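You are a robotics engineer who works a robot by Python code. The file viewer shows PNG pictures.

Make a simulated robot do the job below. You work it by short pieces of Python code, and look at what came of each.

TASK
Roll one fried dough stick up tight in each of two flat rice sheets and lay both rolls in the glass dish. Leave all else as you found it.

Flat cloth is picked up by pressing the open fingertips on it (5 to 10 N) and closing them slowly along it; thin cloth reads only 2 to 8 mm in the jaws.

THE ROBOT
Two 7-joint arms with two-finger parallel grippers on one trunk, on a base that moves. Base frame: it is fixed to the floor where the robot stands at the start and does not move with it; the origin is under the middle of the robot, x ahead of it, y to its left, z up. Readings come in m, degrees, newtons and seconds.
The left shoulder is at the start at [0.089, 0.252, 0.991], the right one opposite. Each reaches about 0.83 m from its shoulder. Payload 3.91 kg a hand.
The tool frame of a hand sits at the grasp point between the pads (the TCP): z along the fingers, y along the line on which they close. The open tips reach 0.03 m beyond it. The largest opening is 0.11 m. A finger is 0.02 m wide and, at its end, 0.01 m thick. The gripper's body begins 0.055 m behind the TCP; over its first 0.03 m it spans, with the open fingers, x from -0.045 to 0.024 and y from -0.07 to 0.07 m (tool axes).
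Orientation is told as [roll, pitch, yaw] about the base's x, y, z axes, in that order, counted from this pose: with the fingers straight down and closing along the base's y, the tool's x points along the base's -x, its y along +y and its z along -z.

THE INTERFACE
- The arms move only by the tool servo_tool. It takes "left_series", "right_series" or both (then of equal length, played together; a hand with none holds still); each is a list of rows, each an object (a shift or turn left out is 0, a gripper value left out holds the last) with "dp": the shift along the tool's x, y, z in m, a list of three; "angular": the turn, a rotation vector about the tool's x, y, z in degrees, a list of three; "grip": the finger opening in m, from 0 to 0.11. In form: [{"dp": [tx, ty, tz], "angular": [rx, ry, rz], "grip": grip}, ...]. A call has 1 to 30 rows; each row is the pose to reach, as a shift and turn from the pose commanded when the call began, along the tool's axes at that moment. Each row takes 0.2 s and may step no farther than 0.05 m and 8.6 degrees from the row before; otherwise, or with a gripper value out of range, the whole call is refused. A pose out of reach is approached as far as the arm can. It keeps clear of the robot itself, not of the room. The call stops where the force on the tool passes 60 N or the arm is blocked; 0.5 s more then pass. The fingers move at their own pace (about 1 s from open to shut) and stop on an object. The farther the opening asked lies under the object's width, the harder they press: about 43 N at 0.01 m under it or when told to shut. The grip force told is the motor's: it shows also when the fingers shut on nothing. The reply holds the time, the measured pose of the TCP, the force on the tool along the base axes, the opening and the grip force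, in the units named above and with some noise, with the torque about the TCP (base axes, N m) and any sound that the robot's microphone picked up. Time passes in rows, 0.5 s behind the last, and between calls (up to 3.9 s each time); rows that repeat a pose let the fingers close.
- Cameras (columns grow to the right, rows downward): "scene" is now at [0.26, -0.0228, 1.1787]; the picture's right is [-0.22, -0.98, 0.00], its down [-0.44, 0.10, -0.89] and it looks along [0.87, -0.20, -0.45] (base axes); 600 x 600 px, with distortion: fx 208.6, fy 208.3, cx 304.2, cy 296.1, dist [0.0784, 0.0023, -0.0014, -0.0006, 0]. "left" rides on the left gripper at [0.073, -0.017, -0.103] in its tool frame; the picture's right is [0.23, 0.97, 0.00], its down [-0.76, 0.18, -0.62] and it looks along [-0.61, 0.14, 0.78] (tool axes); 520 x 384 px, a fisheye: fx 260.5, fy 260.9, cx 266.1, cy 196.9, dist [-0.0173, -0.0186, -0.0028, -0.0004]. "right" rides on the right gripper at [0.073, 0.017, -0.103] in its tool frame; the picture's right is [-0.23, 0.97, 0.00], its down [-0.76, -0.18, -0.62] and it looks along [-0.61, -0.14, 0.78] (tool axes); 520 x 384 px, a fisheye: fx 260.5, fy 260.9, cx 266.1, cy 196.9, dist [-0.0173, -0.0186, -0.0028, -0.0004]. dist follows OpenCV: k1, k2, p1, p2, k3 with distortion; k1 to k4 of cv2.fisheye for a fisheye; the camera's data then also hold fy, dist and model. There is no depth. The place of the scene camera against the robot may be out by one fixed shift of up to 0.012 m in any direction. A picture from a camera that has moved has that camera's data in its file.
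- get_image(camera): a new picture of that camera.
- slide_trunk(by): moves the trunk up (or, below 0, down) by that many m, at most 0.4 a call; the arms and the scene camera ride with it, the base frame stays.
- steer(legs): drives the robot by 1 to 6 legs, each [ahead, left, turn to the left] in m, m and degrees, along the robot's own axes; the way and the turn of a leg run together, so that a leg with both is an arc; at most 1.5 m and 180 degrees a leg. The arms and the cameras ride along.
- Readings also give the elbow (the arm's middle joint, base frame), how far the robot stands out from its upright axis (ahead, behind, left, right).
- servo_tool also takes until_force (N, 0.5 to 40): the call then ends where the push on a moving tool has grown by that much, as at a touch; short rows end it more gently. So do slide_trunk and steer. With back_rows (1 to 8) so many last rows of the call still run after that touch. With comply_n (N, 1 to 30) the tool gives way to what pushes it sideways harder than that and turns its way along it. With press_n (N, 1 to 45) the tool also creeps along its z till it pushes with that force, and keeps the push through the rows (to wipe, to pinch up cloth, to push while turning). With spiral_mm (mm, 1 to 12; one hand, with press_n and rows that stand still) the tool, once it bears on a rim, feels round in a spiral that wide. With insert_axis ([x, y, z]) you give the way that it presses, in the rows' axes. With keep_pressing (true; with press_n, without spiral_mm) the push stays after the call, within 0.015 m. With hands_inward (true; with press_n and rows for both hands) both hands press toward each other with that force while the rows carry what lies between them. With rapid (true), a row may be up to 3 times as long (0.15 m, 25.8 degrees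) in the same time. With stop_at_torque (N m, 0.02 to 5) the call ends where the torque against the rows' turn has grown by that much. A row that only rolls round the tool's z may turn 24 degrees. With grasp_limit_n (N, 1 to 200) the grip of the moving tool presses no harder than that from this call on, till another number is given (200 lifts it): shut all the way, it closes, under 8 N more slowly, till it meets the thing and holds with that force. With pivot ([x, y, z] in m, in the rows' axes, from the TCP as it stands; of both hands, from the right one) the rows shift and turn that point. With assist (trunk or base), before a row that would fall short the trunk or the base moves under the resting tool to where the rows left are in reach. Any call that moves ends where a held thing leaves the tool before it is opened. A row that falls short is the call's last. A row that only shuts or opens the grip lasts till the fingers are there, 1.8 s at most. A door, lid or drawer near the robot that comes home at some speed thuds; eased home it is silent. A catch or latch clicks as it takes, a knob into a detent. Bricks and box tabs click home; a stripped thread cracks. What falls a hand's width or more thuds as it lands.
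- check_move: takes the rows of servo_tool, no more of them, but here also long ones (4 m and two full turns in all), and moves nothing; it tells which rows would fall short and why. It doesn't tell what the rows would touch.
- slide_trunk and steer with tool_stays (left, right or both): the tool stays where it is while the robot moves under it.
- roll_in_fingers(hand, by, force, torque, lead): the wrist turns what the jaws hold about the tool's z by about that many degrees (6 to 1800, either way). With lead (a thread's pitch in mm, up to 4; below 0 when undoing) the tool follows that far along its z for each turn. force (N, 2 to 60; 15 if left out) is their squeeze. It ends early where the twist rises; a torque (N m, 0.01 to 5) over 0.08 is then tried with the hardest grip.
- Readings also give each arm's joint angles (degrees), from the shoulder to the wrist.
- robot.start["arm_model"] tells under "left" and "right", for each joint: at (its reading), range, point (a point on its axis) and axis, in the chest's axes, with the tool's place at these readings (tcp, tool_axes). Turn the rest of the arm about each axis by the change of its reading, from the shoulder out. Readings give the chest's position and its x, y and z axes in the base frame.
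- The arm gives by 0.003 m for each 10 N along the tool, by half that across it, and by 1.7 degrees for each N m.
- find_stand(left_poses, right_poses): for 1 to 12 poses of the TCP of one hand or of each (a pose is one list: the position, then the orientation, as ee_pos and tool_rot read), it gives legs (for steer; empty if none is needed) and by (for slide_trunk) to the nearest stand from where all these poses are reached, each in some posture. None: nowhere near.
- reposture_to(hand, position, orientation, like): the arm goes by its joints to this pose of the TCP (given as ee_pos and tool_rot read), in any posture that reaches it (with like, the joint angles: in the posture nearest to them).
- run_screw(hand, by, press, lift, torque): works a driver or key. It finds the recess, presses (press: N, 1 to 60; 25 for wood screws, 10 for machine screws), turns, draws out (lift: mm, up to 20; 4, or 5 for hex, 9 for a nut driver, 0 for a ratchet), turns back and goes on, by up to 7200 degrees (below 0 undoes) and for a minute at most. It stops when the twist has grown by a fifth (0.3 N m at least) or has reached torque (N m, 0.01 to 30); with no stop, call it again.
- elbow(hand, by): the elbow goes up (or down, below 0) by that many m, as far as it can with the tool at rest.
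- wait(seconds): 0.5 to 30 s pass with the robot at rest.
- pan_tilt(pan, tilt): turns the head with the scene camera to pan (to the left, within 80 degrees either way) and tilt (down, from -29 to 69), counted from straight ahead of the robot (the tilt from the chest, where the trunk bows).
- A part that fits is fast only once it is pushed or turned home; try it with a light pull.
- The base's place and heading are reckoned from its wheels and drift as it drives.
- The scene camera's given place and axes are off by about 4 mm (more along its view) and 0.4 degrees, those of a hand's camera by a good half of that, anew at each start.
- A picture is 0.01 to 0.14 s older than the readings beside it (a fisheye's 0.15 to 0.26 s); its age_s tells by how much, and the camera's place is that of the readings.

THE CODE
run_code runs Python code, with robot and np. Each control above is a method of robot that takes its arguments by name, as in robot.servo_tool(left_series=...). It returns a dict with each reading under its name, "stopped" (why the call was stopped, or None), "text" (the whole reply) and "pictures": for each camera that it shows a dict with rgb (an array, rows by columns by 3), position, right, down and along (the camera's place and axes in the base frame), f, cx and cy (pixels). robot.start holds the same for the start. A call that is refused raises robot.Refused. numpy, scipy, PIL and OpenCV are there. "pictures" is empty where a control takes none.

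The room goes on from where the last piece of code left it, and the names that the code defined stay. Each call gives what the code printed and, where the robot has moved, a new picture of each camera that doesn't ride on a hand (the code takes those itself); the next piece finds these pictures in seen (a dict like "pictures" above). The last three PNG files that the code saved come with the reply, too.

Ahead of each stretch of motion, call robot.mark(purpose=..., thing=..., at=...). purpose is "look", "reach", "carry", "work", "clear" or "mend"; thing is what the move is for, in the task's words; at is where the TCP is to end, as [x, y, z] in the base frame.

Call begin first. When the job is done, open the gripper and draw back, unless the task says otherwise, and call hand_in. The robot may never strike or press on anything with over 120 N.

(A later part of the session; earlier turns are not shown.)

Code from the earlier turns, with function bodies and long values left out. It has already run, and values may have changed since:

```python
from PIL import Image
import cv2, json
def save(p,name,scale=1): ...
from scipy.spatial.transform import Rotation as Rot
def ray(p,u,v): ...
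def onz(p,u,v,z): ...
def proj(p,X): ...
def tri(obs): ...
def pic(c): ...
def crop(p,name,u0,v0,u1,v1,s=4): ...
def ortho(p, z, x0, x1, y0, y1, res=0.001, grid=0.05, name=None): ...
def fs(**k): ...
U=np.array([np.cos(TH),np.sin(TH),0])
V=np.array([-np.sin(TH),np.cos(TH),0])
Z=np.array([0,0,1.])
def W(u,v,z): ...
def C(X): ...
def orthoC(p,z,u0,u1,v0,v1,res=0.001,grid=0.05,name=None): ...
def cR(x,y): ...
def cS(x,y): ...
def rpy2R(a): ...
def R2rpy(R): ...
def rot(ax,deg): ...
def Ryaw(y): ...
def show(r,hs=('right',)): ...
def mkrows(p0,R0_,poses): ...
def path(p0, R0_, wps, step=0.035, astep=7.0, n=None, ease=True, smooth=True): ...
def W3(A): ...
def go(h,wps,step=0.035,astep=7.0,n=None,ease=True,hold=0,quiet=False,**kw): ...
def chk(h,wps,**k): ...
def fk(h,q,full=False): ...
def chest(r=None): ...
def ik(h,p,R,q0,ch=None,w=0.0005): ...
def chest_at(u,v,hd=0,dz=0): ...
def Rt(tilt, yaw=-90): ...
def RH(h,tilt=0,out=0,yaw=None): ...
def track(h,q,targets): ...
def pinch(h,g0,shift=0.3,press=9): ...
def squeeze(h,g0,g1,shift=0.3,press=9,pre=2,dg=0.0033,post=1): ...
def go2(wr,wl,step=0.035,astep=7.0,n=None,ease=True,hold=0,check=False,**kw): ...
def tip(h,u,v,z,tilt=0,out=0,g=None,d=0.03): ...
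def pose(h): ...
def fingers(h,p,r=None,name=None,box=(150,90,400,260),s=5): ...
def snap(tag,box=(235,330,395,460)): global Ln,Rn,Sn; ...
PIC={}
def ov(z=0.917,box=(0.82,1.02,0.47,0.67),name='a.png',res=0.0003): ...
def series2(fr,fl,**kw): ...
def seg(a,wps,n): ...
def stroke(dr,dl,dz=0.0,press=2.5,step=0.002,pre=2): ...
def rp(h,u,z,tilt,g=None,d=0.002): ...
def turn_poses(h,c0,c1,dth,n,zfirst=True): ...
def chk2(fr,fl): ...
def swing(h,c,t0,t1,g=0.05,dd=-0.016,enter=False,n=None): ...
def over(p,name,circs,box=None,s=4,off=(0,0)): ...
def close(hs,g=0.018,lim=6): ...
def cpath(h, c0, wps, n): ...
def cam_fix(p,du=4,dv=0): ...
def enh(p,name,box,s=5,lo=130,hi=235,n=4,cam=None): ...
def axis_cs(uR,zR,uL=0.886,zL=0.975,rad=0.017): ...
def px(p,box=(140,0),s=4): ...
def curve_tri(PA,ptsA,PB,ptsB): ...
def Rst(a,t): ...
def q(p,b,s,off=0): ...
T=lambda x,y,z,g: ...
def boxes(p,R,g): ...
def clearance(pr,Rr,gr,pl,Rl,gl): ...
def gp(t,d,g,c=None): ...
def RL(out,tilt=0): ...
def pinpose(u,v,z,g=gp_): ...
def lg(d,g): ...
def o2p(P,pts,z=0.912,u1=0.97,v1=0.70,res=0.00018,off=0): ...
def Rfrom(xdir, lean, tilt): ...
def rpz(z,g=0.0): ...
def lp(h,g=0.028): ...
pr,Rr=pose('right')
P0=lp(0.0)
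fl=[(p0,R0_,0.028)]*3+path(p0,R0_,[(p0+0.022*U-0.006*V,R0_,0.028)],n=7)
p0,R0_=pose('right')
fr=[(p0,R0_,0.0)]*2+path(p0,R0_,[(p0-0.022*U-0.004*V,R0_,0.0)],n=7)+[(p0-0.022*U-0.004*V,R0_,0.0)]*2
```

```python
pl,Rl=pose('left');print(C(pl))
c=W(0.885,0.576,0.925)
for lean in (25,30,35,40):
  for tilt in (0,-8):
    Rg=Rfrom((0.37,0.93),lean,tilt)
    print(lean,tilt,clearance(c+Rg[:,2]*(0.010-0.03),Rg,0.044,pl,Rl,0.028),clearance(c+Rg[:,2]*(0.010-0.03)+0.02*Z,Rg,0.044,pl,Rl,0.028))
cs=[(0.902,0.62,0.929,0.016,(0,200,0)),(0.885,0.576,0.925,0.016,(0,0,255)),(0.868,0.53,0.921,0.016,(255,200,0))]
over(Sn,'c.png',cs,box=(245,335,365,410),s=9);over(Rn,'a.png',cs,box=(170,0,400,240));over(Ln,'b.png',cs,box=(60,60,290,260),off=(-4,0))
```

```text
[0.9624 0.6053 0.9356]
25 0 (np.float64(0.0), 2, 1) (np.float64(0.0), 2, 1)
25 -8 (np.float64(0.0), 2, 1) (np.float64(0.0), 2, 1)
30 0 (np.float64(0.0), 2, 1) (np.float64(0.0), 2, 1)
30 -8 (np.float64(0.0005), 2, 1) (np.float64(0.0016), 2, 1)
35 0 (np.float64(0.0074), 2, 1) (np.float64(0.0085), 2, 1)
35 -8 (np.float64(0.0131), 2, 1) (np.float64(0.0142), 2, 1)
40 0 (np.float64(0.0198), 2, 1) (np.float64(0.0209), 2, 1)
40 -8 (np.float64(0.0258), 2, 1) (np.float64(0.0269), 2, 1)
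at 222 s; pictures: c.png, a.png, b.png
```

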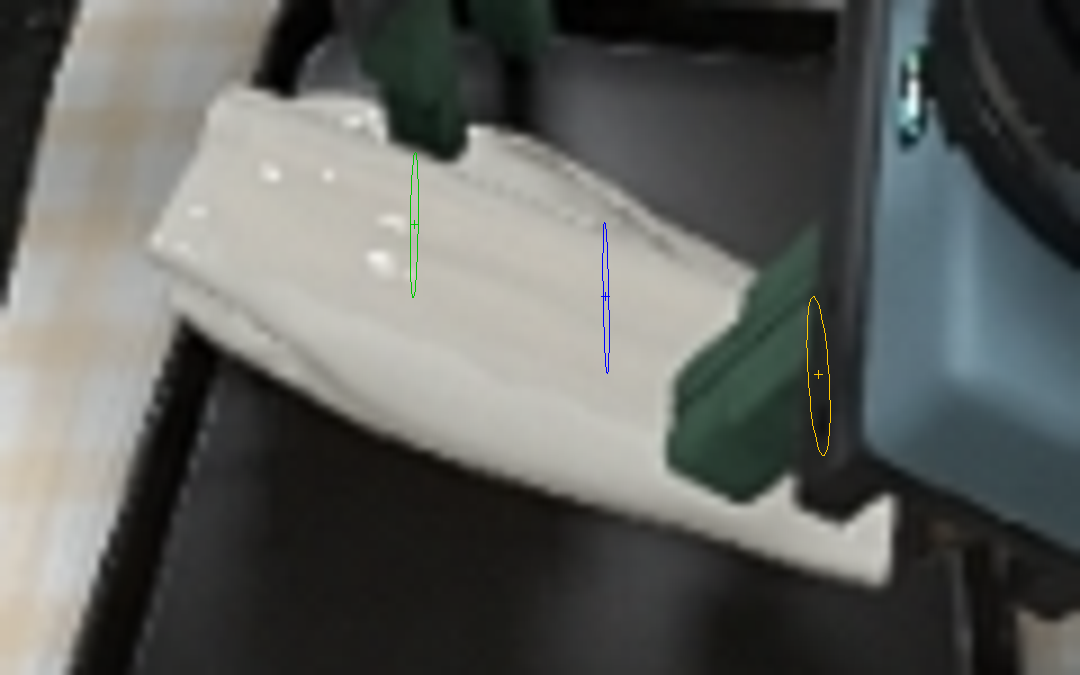

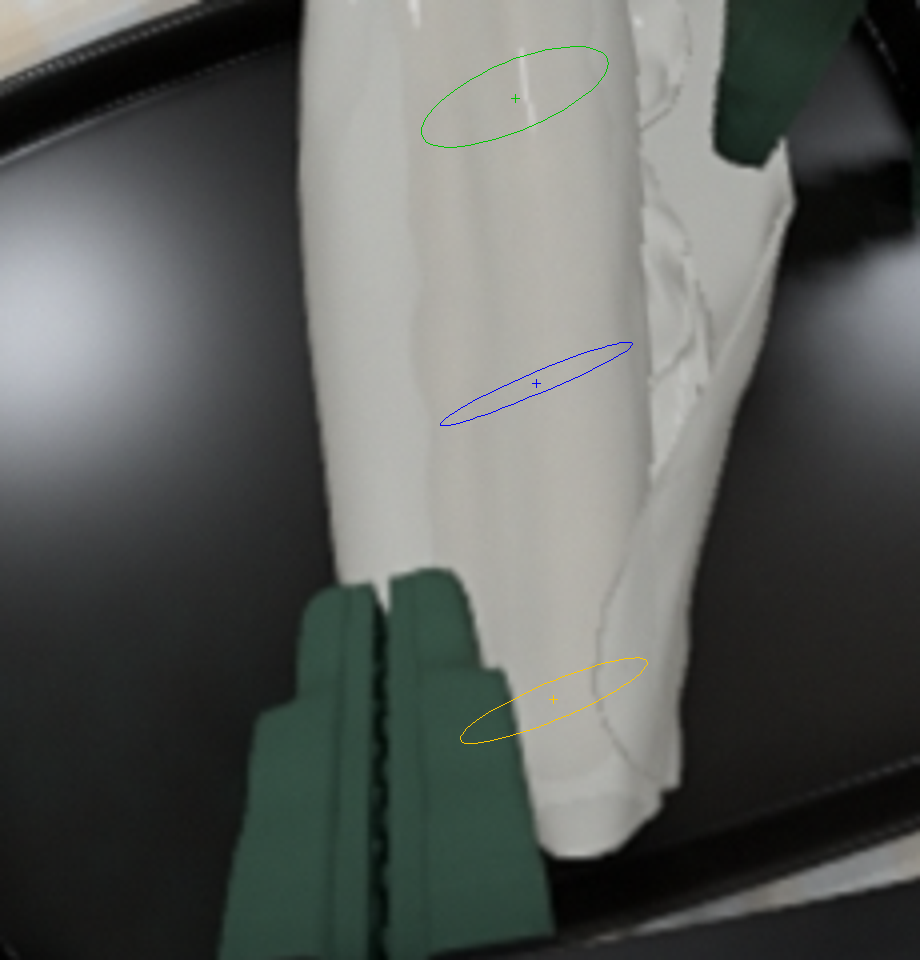

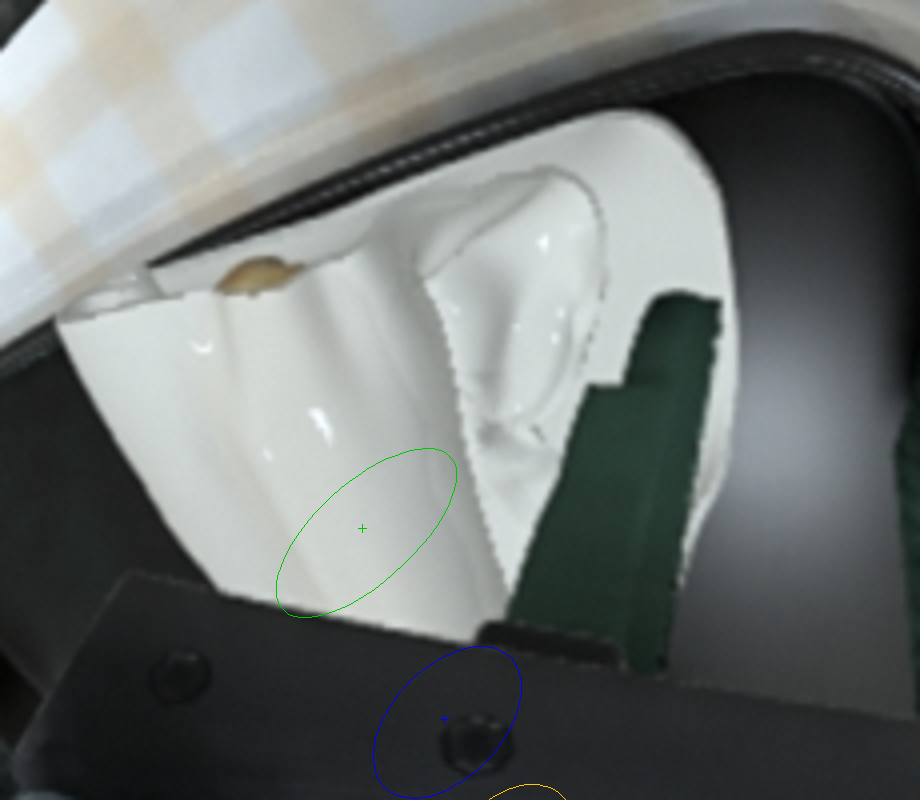

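```python
c=W(0.8855,0.578,0.925)
Rg=Rfrom((0.37,0.93),35,0)
def gq(dz,g): return (c+dz*Z-Rg[:,2]*0.03,Rg,g)
p0,R0_=pose('right')
fr=path(p0,R0_,[(p0+0.016*Z+0.003*U,R0_,0.02),gq(0.027,0.043),gq(0.010,0.043),gq(-0.0085,0.043)],n=11)
print([clearance(*x,pl,Rl,0.028) for x in fr[::2]]);chk2(fr,None)
robot.mark(purpose='mend',thing='first roll (take the stick by its middle)',at=fr[-1][0].tolist())
series2(fr,None)
snap('c2_18',box=(215,305,375,435))
```

```text
[(np.float64(0.027), 2, 1), (np.float64(0.0264), 2, 1), (np.float64(0.0181), 2, 1), (np.float64(0.0139), 2, 1), (np.float64(0.0119), 2, 1), (np.float64(0.011), 2, 1)]
every row is in reach
t 224.7 stop=None
 right uvz [0.8784 0.5622 0.9407] rot [0.2, 34.5, -99.2] F(uvz) [ 1.  -0.1 -0.1] T [ 0.04 -0.01  0.01] gap 0.043 gf 0.4 q [126.2, 35.7, -100.7, 115.1, -94.9, 47.8, 12.9]
 left uvz [0.9623 0.6053 0.9375] rot [4.7, -2.9, -111.6] F(uvz) [-3.1  0.4  6. ] T [ 0.07  0.1  -0.02] gap 0.0281 gf 0.2 q [125.5, 12.5, -97.2, 77.1, 97.8, -80.3, -59.2]
  | right joints allow a turn about the tool's z of: [160.0, -180.0]
at 225 s; pictures: scene, a.png, b.png, c.png
```

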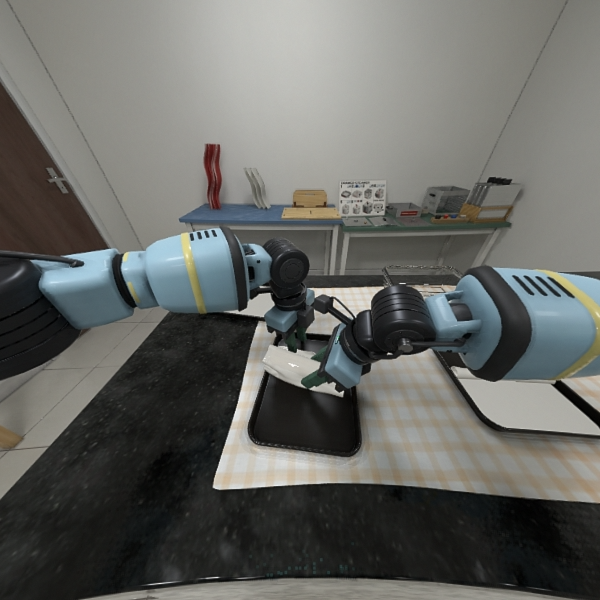

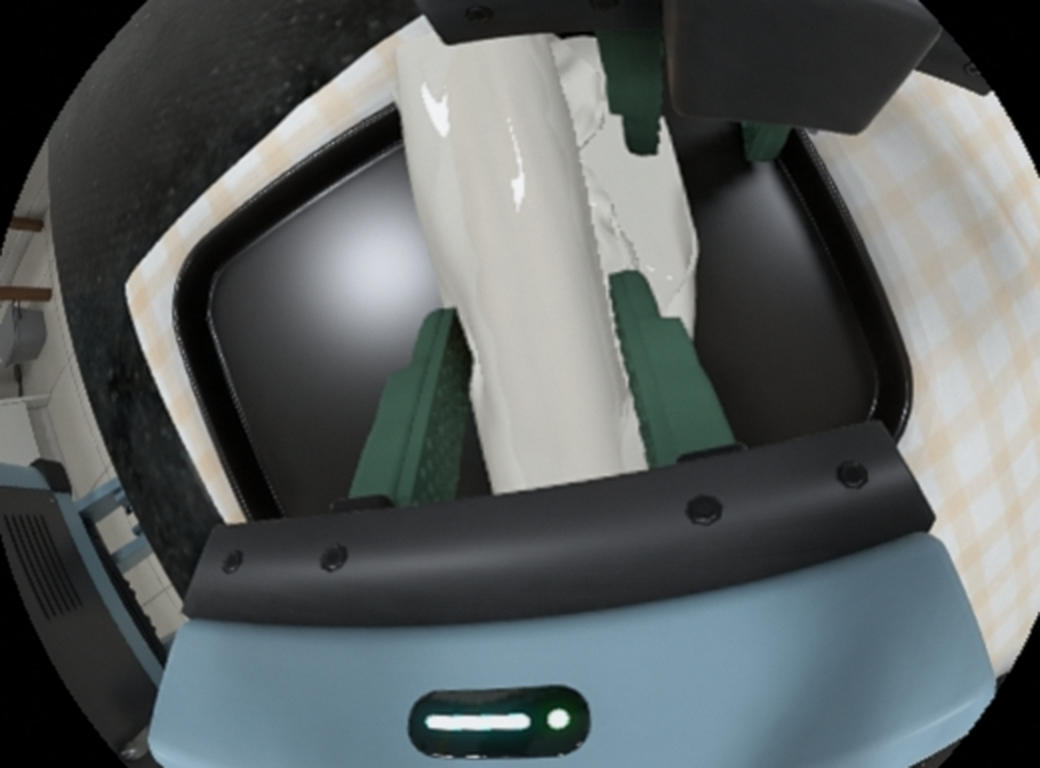

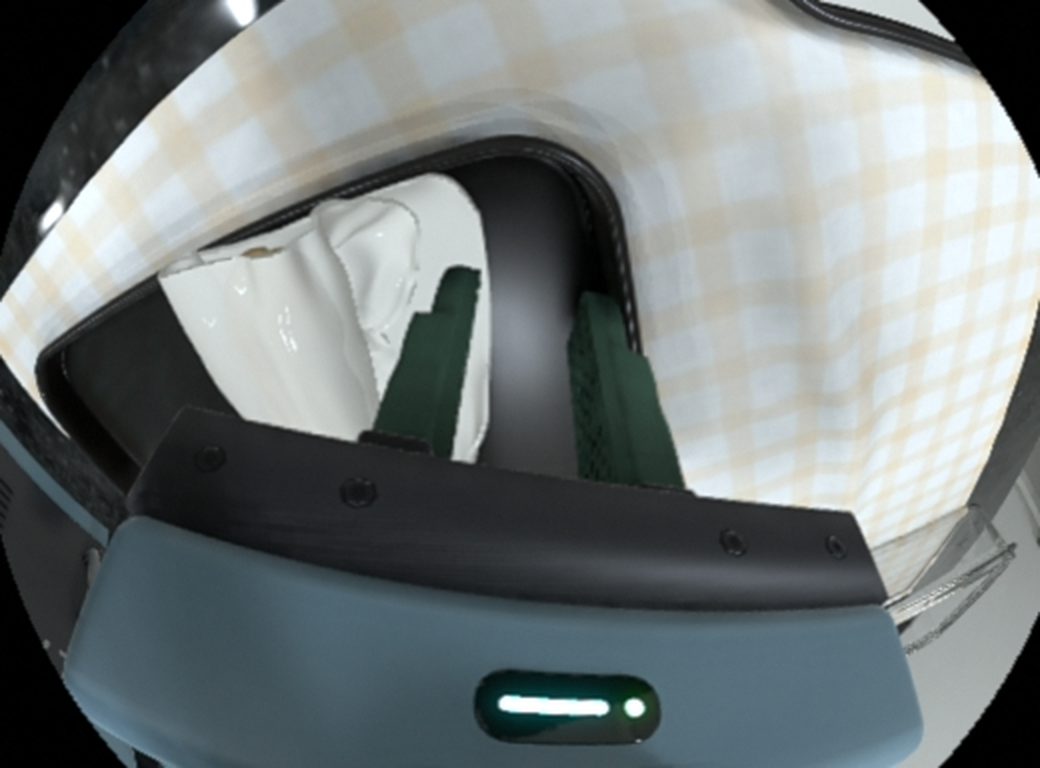

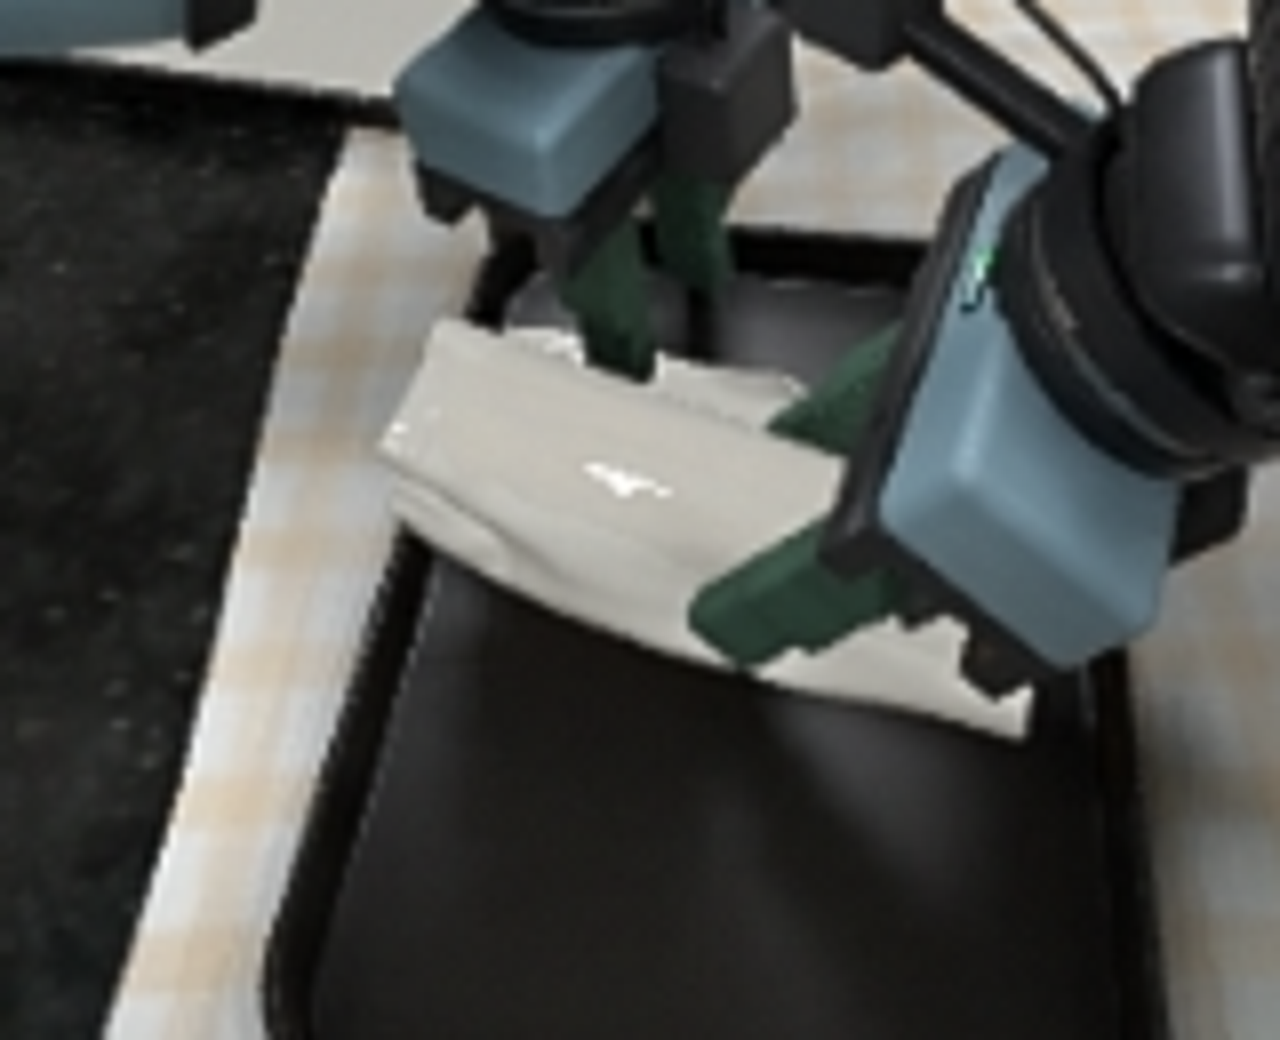

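```python
close(['right'],0.018,8)
ax=0.37*U+0.93*V;ax/=np.linalg.norm(ax);fn=np.cross(ax,Z)
def about(h,c0,ax,wps,n):
    # wps: (shift vector, turn about ax, yaw about Z)
    from scipy.interpolate import PchipInterpolator
    p0,R0_=pose(h);A=np.array([[0,0,0,0,0]]+[[*w[0],w[1],w[2]] for w in wps],float)
    L=np.maximum(np.linalg.norm(np.diff(A[:,:3],axis=0),axis=1)/0.008,np.hypot(np.diff(A[:,3]),np.diff(A[:,4]))/6.5);s=np.r_[0,np.cumsum(L)]
    t=np.arange(1,n+1)/n;t=(t-0.25*np.sin(2*np.pi*t)/(2*np.pi))*s[-1];out=[]
    for b in PchipInterpolator(s,A)(np.clip(t,0,s[-1])):
        Rk=Rot.from_rotvec(Z*np.radians(b[4])).as_matrix()@Rot.from_rotvec(ax*np.radians(b[3])).as_matrix()
        out.append((c0+b[:3]+Rk@(p0-c0),Rk@R0_))
    return out
fr=about('right',c,ax,[(0.012*Z-0.006*fn,-8,0),(0.026*Z-0.032*fn-0.004*ax,-42,6)],9)
print([clearance(x[0],x[1],0.038,pl,Rl,0.028) for x in fr[::2]]);chk2(fr,None)
G=np.array([[x,y,z] for x in (-0.045,0.024) for y in (-0.07,0.07) for z in (-0.055,-0.085)])
print([round(((x[0]+G@x[1].T)[:,2]).min(),3) for x in fr])
```

```text
t 225.5 stop=None
 right uvz [0.8784 0.5624 0.9405] rot [0.0, 34.4, -99.6] F(uvz) [ 0.3  0.4 -0.5] T [-0.   -0.01  0.02] gap 0.0392 gf 8.0 q [126.2, 35.6, -100.7, 115.1, -95.0, 48.0, 13.4]
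  | right joints allow a turn about the tool's z of: [160.0, -180.0]
[(np.float64(0.0119), 2, 1), (np.float64(0.018), 2, 1), (np.float64(0.0284), 4, 0), (np.float64(0.0268), 4, 0), (np.float64(0.0282), 3, 0)]
every row is in reach
[np.float64(0.962), np.float64(0.963), np.float64(0.961), np.float64(0.958), np.float64(0.953), np.float64(0.947), np.float64(0.942), np.float64(0.936), np.float64(0.93)]
at 226 s; pictures: scene
```

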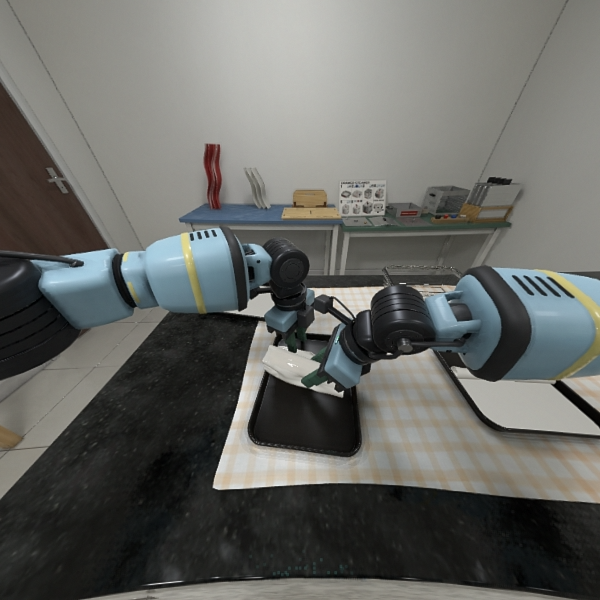

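```python
fr=about('right',c,ax,[(0.013*Z-0.006*fn,-8,0),(0.028*Z-0.030*fn-0.005*ax,-38,6)],9)
robot.mark(purpose='mend',thing='first roll (unroll it to shorten the inner flap)',at=fr[-1][0].tolist())
series2(fr,None)
snap('c2_19',box=(215,305,375,435))
```

```text
t 227.8 stop=None
 right uvz [0.8408 0.5684 0.9652] rot [43.7, 26.7, -70.5] F(uvz) [-0.1 -0.7 -1.3] T [-0.01  0.01 -0.02] gap 0.0386 gf 6.9 q [129.9, 30.7, -106.4, 135.6, -142.7, 66.1, 34.8]
 left uvz [0.9627 0.607  0.9368] rot [4.7, -3.0, -111.5] F(uvz) [-1.9  0.1  6. ] T [ 0.1   0.1  -0.01] gap 0.0281 gf 0.1 q [125.0, 12.4, -97.4, 76.9, 97.6, -79.9, -59.3]
  | right joints allow a turn about the tool's z of: [200.0, -250.0]
at 228 s; pictures: scene, a.png, b.png, c.png
```

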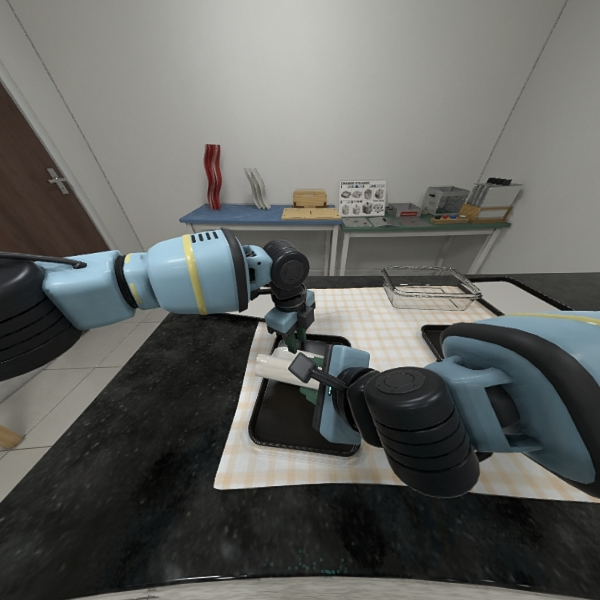

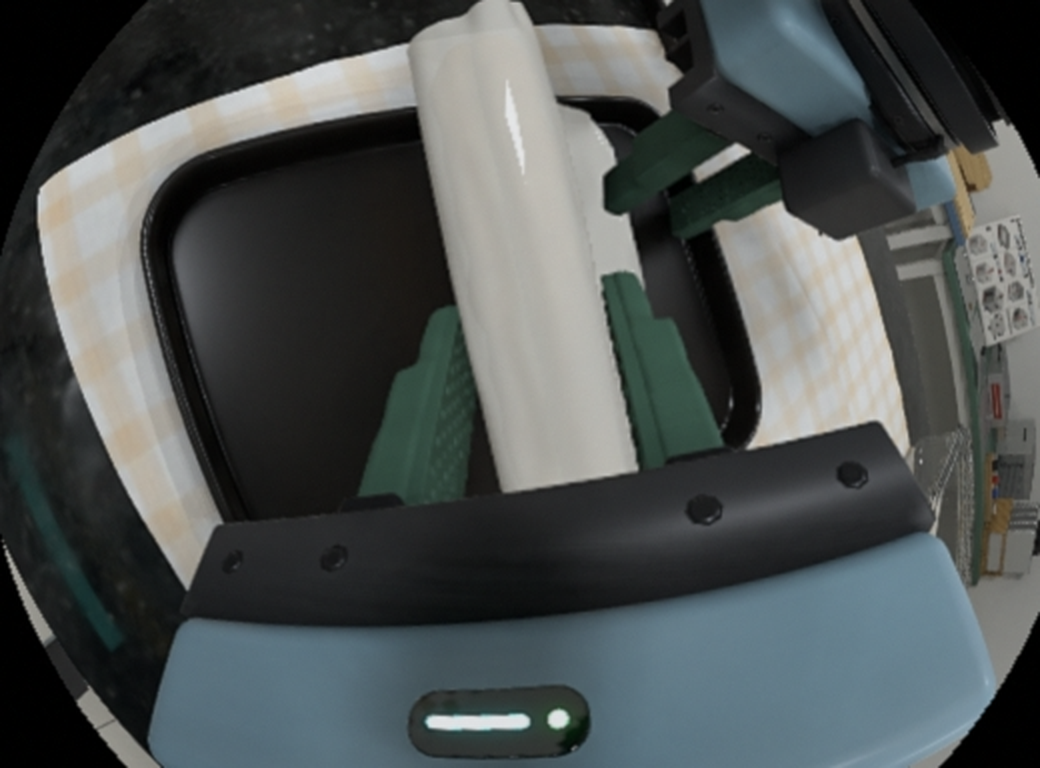

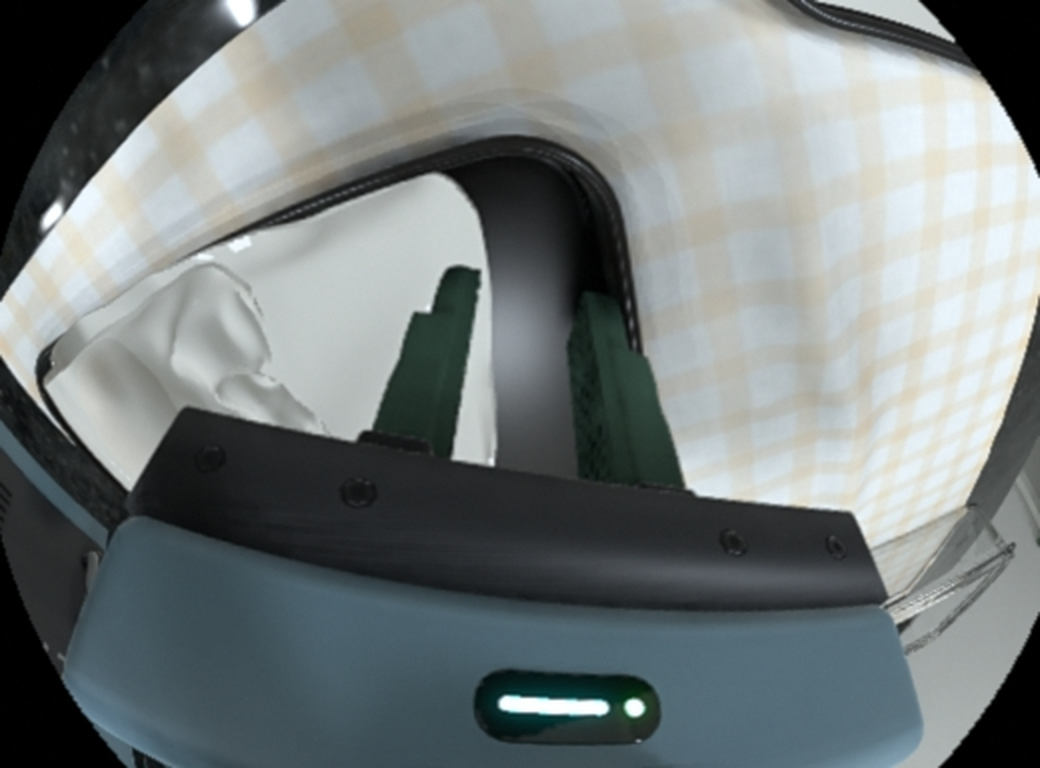

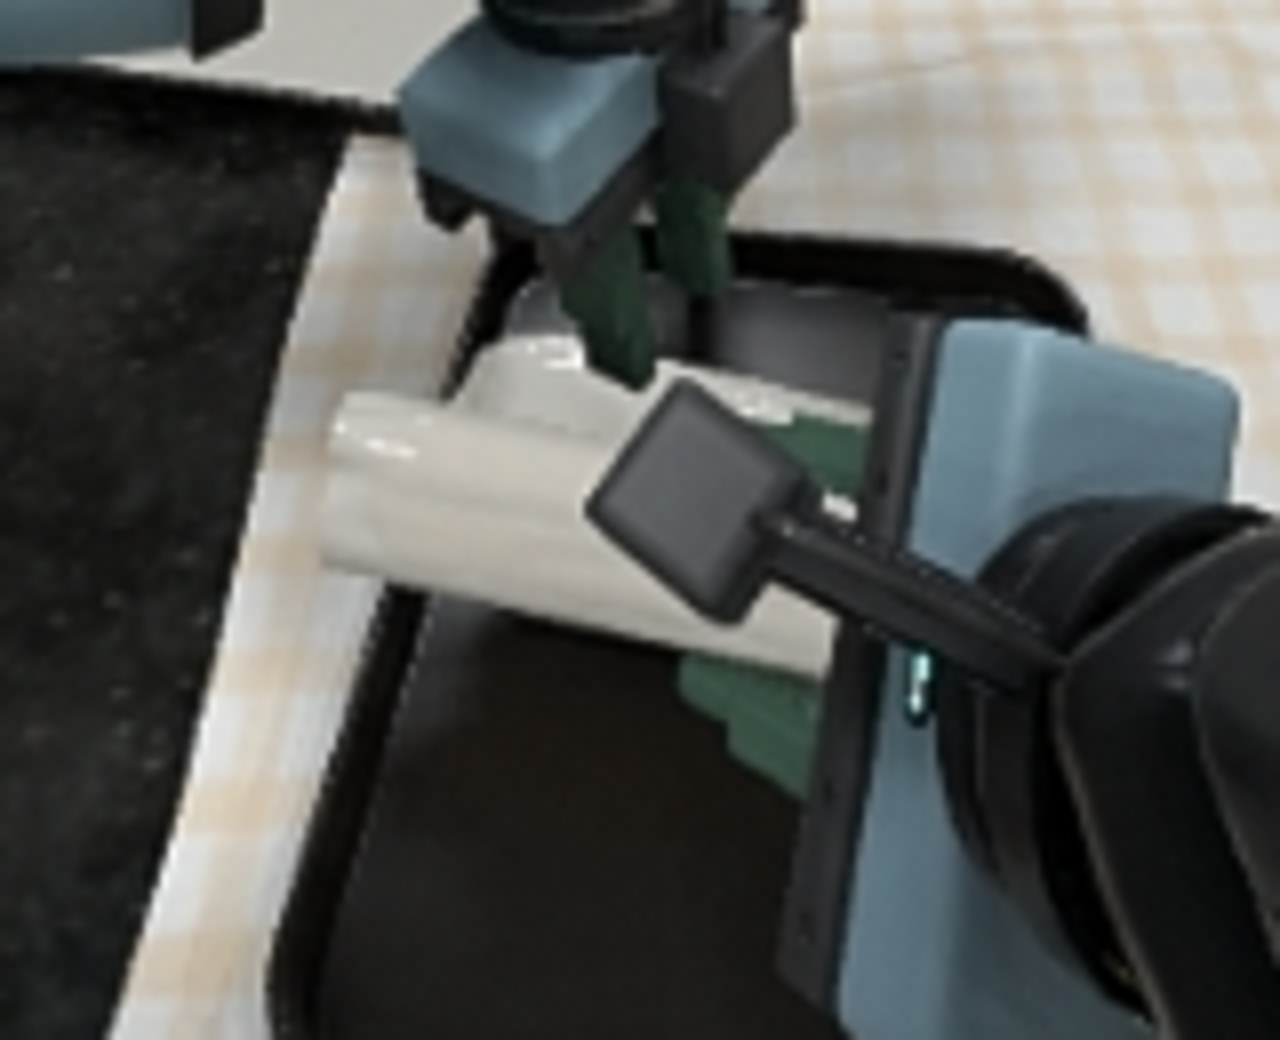

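```python
FR={}
def setframe(u,v,yaw):
    FR['o']=W(u,v,0.0);FR['f']=U*np.cos(np.radians(yaw))+V*np.sin(np.radians(yaw));FR['a']=np.cross(Z,FR['f'])
def P(s,w,z): return FR['o']+s*FR['f']+w*FR['a']+z*Z
def Cf(x): x=np.array(x)-FR['o'];return np.round([x@FR['f'],x@FR['a'],x[2]],4)
def rotv(ax,deg): return Rot.from_rotvec(np.array(ax)*np.radians(deg)).as_matrix()
def RF(tilt,lean):
    R=np.stack([FR['a'],FR['f'],-Z],1);return rotv(FR['a'],tilt)@rotv(FR['f'],lean)@R
HW={'right':(-0.042,21),'left':(0.040,-12)}
def hp(h,s,z,tilt,g=None,d=0.006):
    # pads' middle line crosses the roll's axis at w; tips d beyond the axis
    w,l=HW[h];R=RF(tilt,l);return (P(s,w,z)+R[:,2]*(d/np.cos(np.radians(l))-0.03),R,g)
def ovf(p,name,circs,box=None,s=4,off=(0,0)):
    box=box or (130,50,390,260)
    im=np.array(Image.fromarray(p['rgb']).crop(box).resize(((box[2]-box[0])*s,(box[3]-box[1])*s),Image.BICUBIC))
    t=np.linspace(0,2*np.pi,60)
    for (s_,w,z,r_,col) in circs:
        X=np.array([P(s_+r_*np.sin(k),w,z+r_*np.cos(k)) for k in t]+[P(s_,w,z)])
        uv=(proj(p,X)+0.5+np.array(off)-np.array(box[:2]))*s
        cv2.polylines(im,[uv[:-1].astype(np.int32)],True,col,1);cv2.drawMarker(im,tuple(int(x) for x in uv[-1]),col,cv2.MARKER_CROSS,8,1)
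    Image.fromarray(im).save(name)
def lowest(x,g=None):
    g=x[2] if g is None else g
    G=np.array([[a,b,c_] for a in (-0.01,0.01) for b in (-g/2-0.01,g/2+0.01) for c_ in (0.03,)]+[[a,b,0.01] for a in (-0.012,0.012) for b in (-g/2-0.017,g/2+0.017)])
    B=np.array([[a,b,c_] for a in (-0.045,0.024) for b in (-0.07,0.07) for c_ in (-0.055,-0.085)])
    return round(float(((x[0]+G@x[1].T)[:,2]).min()),4),round(float(((x[0]+B@x[1].T)[:,2]).min()),4)
setframe(0.86,0.573,-6)
print(np.round(RF(10,16)-rotv(Z,-6)@RH('right',10,16,-90),3))
cS=W(0.8586,0.595,0.954);ax1=rotv(Z,6)@ax
fr=about('right',cS,ax1,[(P(-0.005,0,0.957)-cS,0,9.7)],9)
pl,Rl=pose('left')
wl=[(pl+0.03*Z+0.004*V,Rl,0.04),hp('left',-0.005,0.957,45,0.05,-0.032)]
fl=path(pl,Rl,wl,n=12);fr=[pose('right')]*3+fr
print([clearance(x[0],x[1],0.038,*y) for x,y in zip(fr[::2],fl[::2])],[lowest(y) for y in fl[::3]]);chk2(fr,fl)
```

```text
[[ 0.  0.  0.]
 [ 0. -0. -0.]
 [-0. -0. -0.]]
[(np.float64(0.0412), 4, 0), (np.float64(0.0543), 3, 6), (np.float64(0.0523), 3, 5), (np.float64(0.0476), 3, 5), (np.float64(0.0474), 3, 5), (np.float64(0.0491), 3, 3)] [(0.9233, 1.0039), (0.9455, 1.0246), (0.9522, 1.0127), (0.9535, 0.9946)]
every row is in reach
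at 228 s; pictures: scene
```

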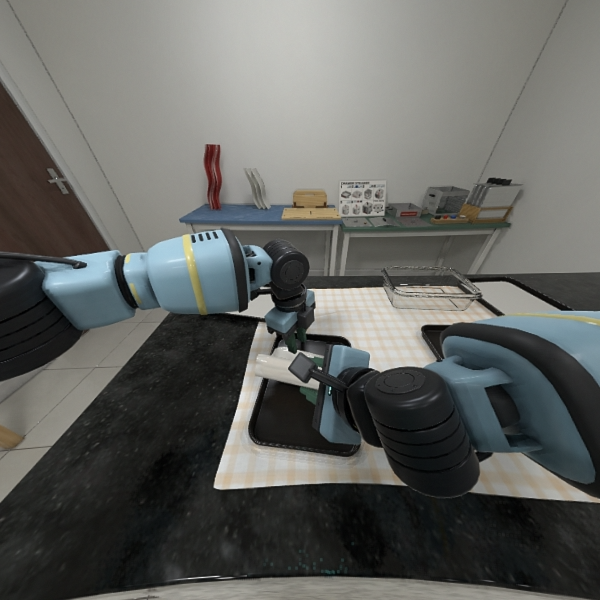

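```python
robot.mark(purpose='reach',thing='first roll (to tuck its inner edge)',at=fl[-1][0].tolist())
series2(fr,fl)
snap('c2_20',box=(215,305,375,435))
cs=[(-0.005,w,0.957,0.016,col) for w,col in [(0.07,(255,0,0)),(0.04,(0,200,0)),(0,(0,0,255)),(-0.06,(255,200,0))]]
ovf(Ln,'b.png',cs,box=(150,40,400,260),off=(-4,0));ovf(Rn,'a.png',cs,box=(150,0,400,250))
```

```text
t 230.8 stop=None
 right uvz [0.8424 0.5453 0.9677] rot [43.7, 26.4, -61.2] F(uvz) [-0.1  0.5 -0.6] T [-0.02 -0.02  0.03] gap 0.0386 gf 7.5 q [131.7, 39.5, -108.7, 136.5, -140.2, 52.9, 22.1]
 left uvz [0.9046 0.6216 0.9991] rot [-45.4, -8.5, -75.4] F(uvz) [-0.3 -0.4  0.3] T [0.01 0.01 0.01] gap 0.0501 gf 0.1 q [121.1, 4.9, -91.5, 49.3, 133.4, -114.4, -36.9]
  | left joints allow a turn about the tool's z of: [130.0, -220.0]
  | right joints allow a turn about the tool's z of: [230.0, -240.0]
at 231 s; pictures: scene, c.png, b.png, a.png
```

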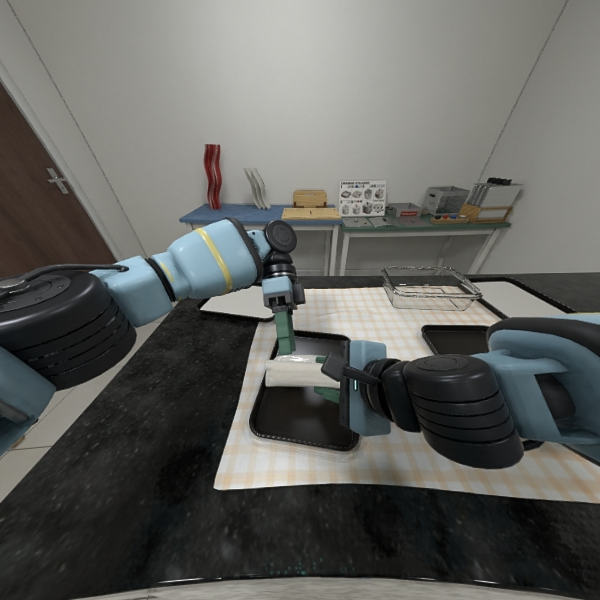

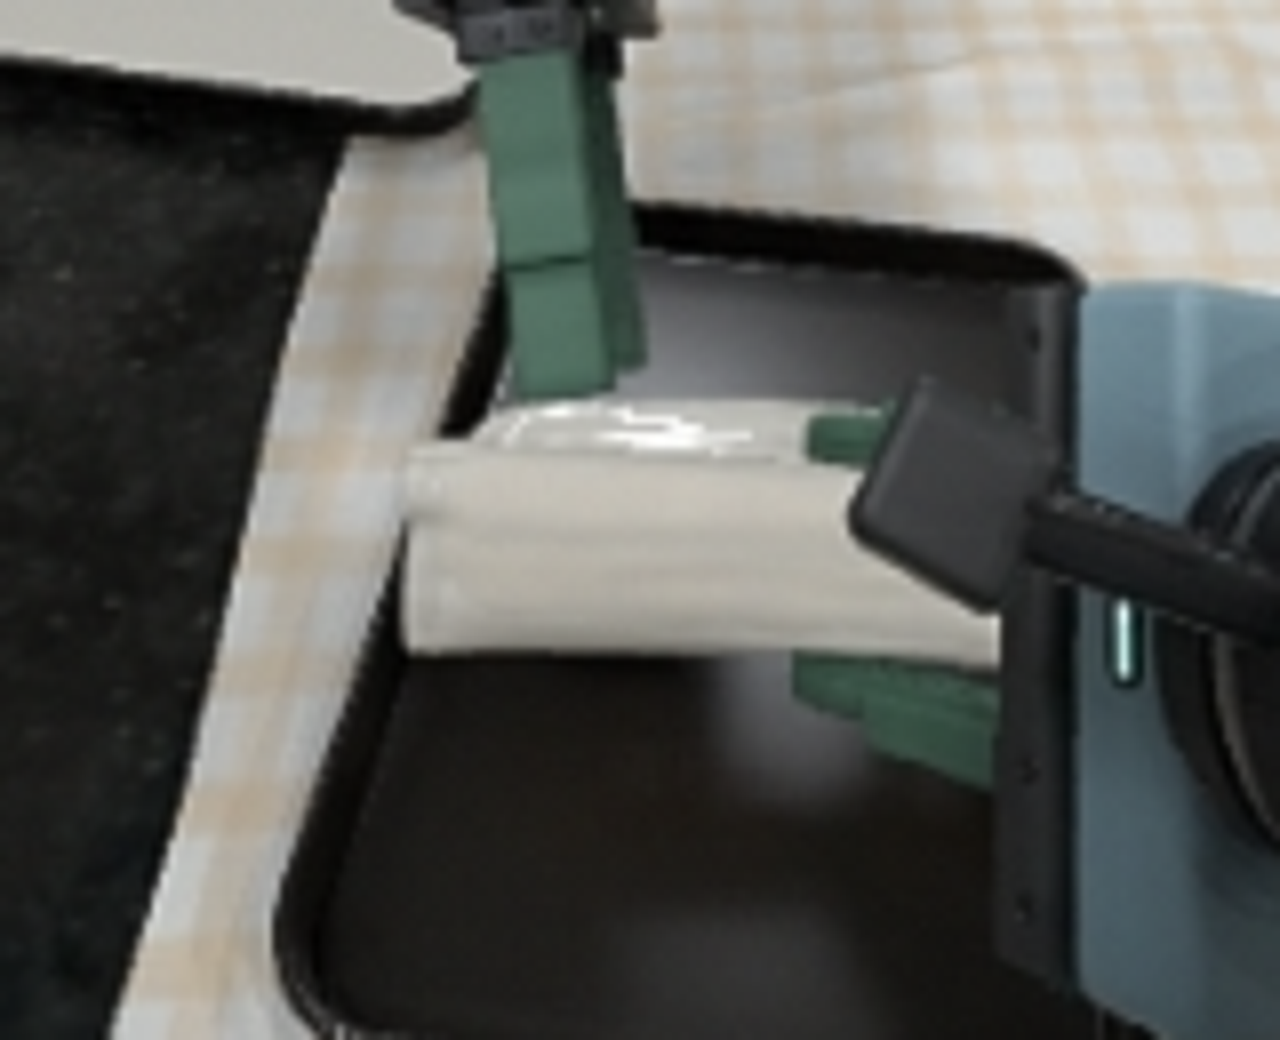

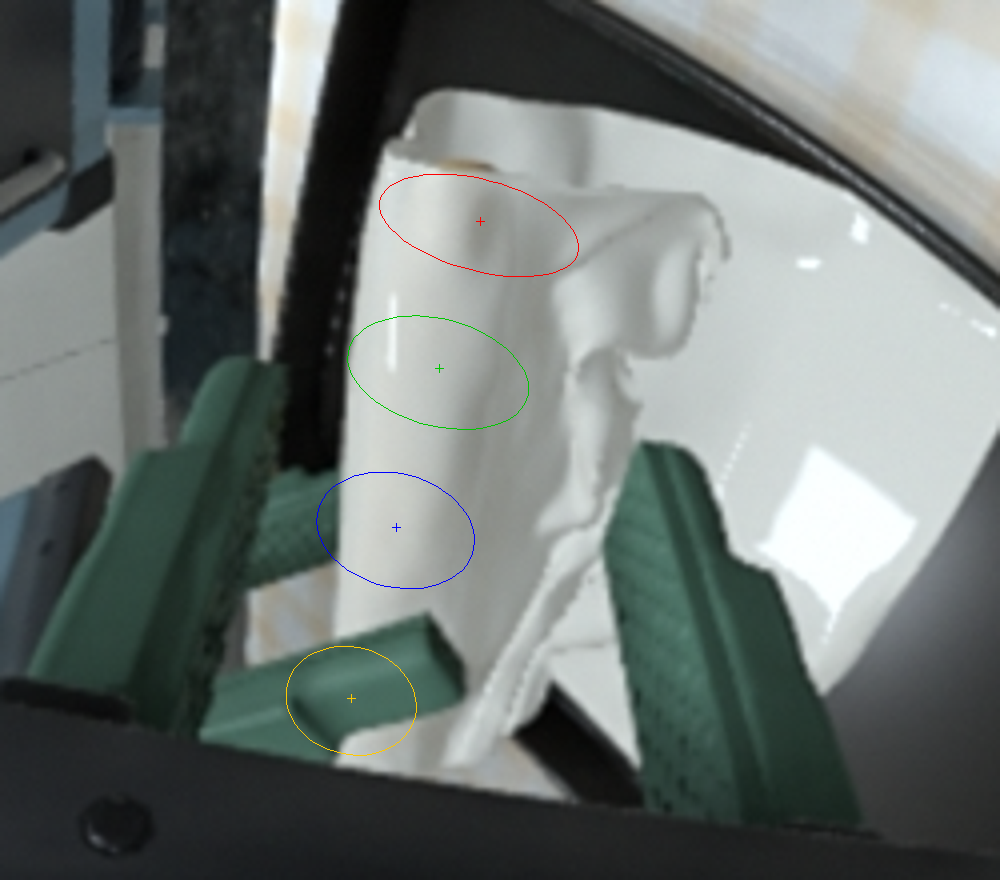

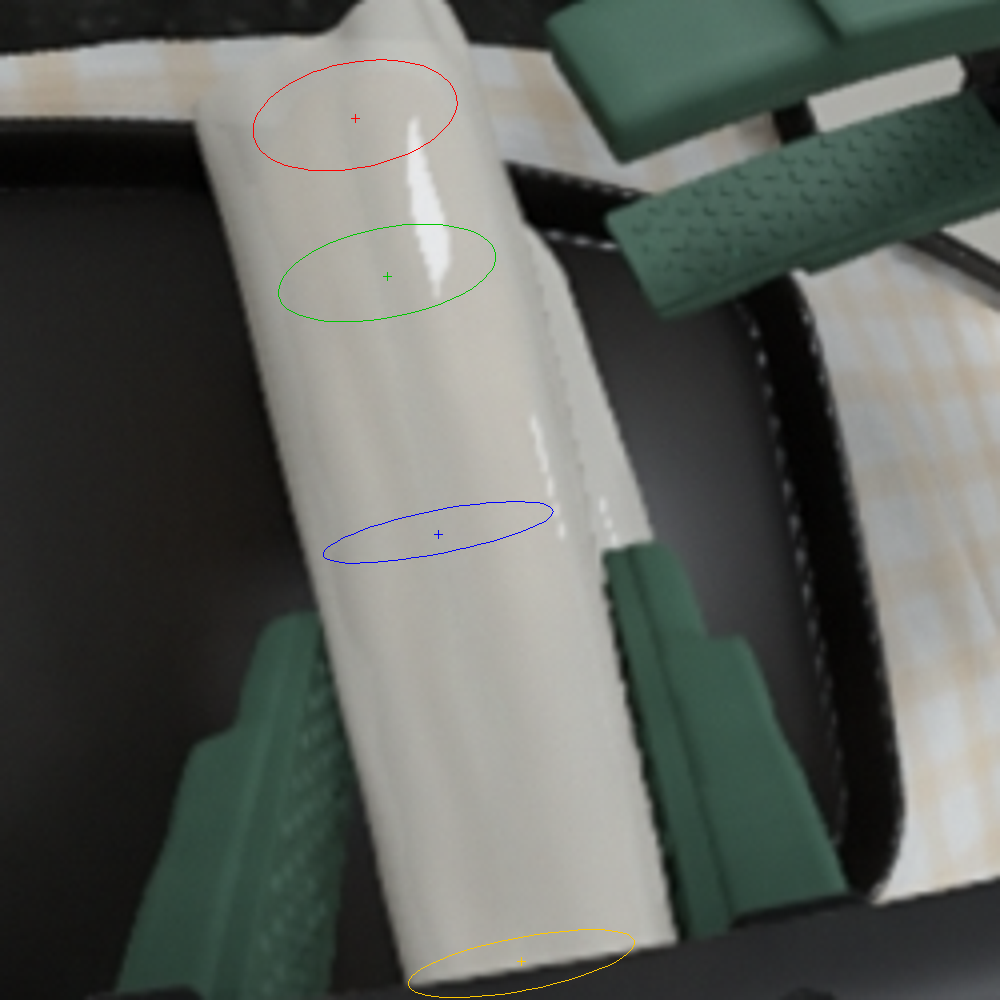

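```python
enh(Ln,'b.png',(225,50,365,240),6,140,235,cam='left')
L20=Ln
def onplane(p,uv,axis,val):
    o,d=ray(p,*uv);n={'s':FR['f'],'w':FR['a'],'z':Z}[axis];t=(val-(o-FR['o'])@n)/(d@n);return Cf(o+t*d)
for name,pt in [('corner',(715,215)),('lip1',(660,355)),('lip2',(635,420)),('lip3',(605,550)),('lip4',(545,690)),('lip4top',(490,700)),('lipend',(455,762)),('lipend2',(510,735))]:
    uv=q(pt,(150,40),4,4);print(name,[onplane(L20,uv,'s',s_).tolist() for s_ in (0.012,0.022,0.032)])
print('left edge');
for pt in [(390,145),(500,172),(590,190),(700,198)]: print(onplane(L20,q(pt,(150,40),4,4),'w',0.082))
print('lower layer left edge')
for pt in [(410,130),(440,92),(590,105),(700,138),(850,190)]: print(onplane(L20,q(pt,(150,40),4,4),'w',0.082),onplane(L20,q(pt,(150,40),4,4),'z',0.906))
orthoC(Ln,0.906,0.80,1.02,0.46,0.70,0.00025,0.02,'a.png')
orthoC(Sn,0.914,0.72,1.04,0.44,0.72,0.0003,0.02,'c.png')
```

```text
corner [[0.012, 0.0744, 0.9165], [0.022, 0.0838, 0.9369], [0.032, 0.0931, 0.9574]]
lip1 [[0.012, 0.0418, 0.9145], [0.022, 0.0554, 0.9352], [0.032, 0.0691, 0.9559]]
lip2 [[0.012, 0.0243, 0.913], [0.022, 0.0403, 0.9339], [0.032, 0.0562, 0.9548]]
lip3 [[0.012, -0.0232, 0.8984], [0.022, -0.001, 0.9212], [0.032, 0.0212, 0.9441]]
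lip4 [[0.012, -0.0863, 0.8931], [0.022, -0.0558, 0.9166], [0.032, -0.0253, 0.9402]]
lip4top [[0.012, -0.0674, 0.9227], [0.022, -0.0394, 0.9424], [0.032, -0.0114, 0.962]]
lipend [[0.012, -0.0945, 0.9269], [0.022, -0.0629, 0.946], [0.032, -0.0314, 0.9651]]
lipend2 [[0.012, -0.1031, 0.9014], [0.022, -0.0704, 0.9238], [0.032, -0.0377, 0.9463]]
left edge
[-0.0132  0.082   0.9719]
[-6.000e-04  8.200e-02  9.612e-01]
[0.0081 0.082  0.9505]
[0.0154 0.082  0.9308]
lower layer left edge
[-0.0166  0.082   0.9651] [-0.0744  0.0469  0.906 ]
[-0.0277  0.082   0.9488] [-0.0679  0.06    0.906 ]
[-0.017   0.082   0.9214] [-0.0277  0.0755  0.906 ]
[-0.0015  0.082   0.907 ] [-0.0021  0.0816  0.906 ]
[0.0212 0.082  0.8853] [0.0286 0.089  0.906 ]
at 231 s; pictures: b.png, a.png, c.png
```

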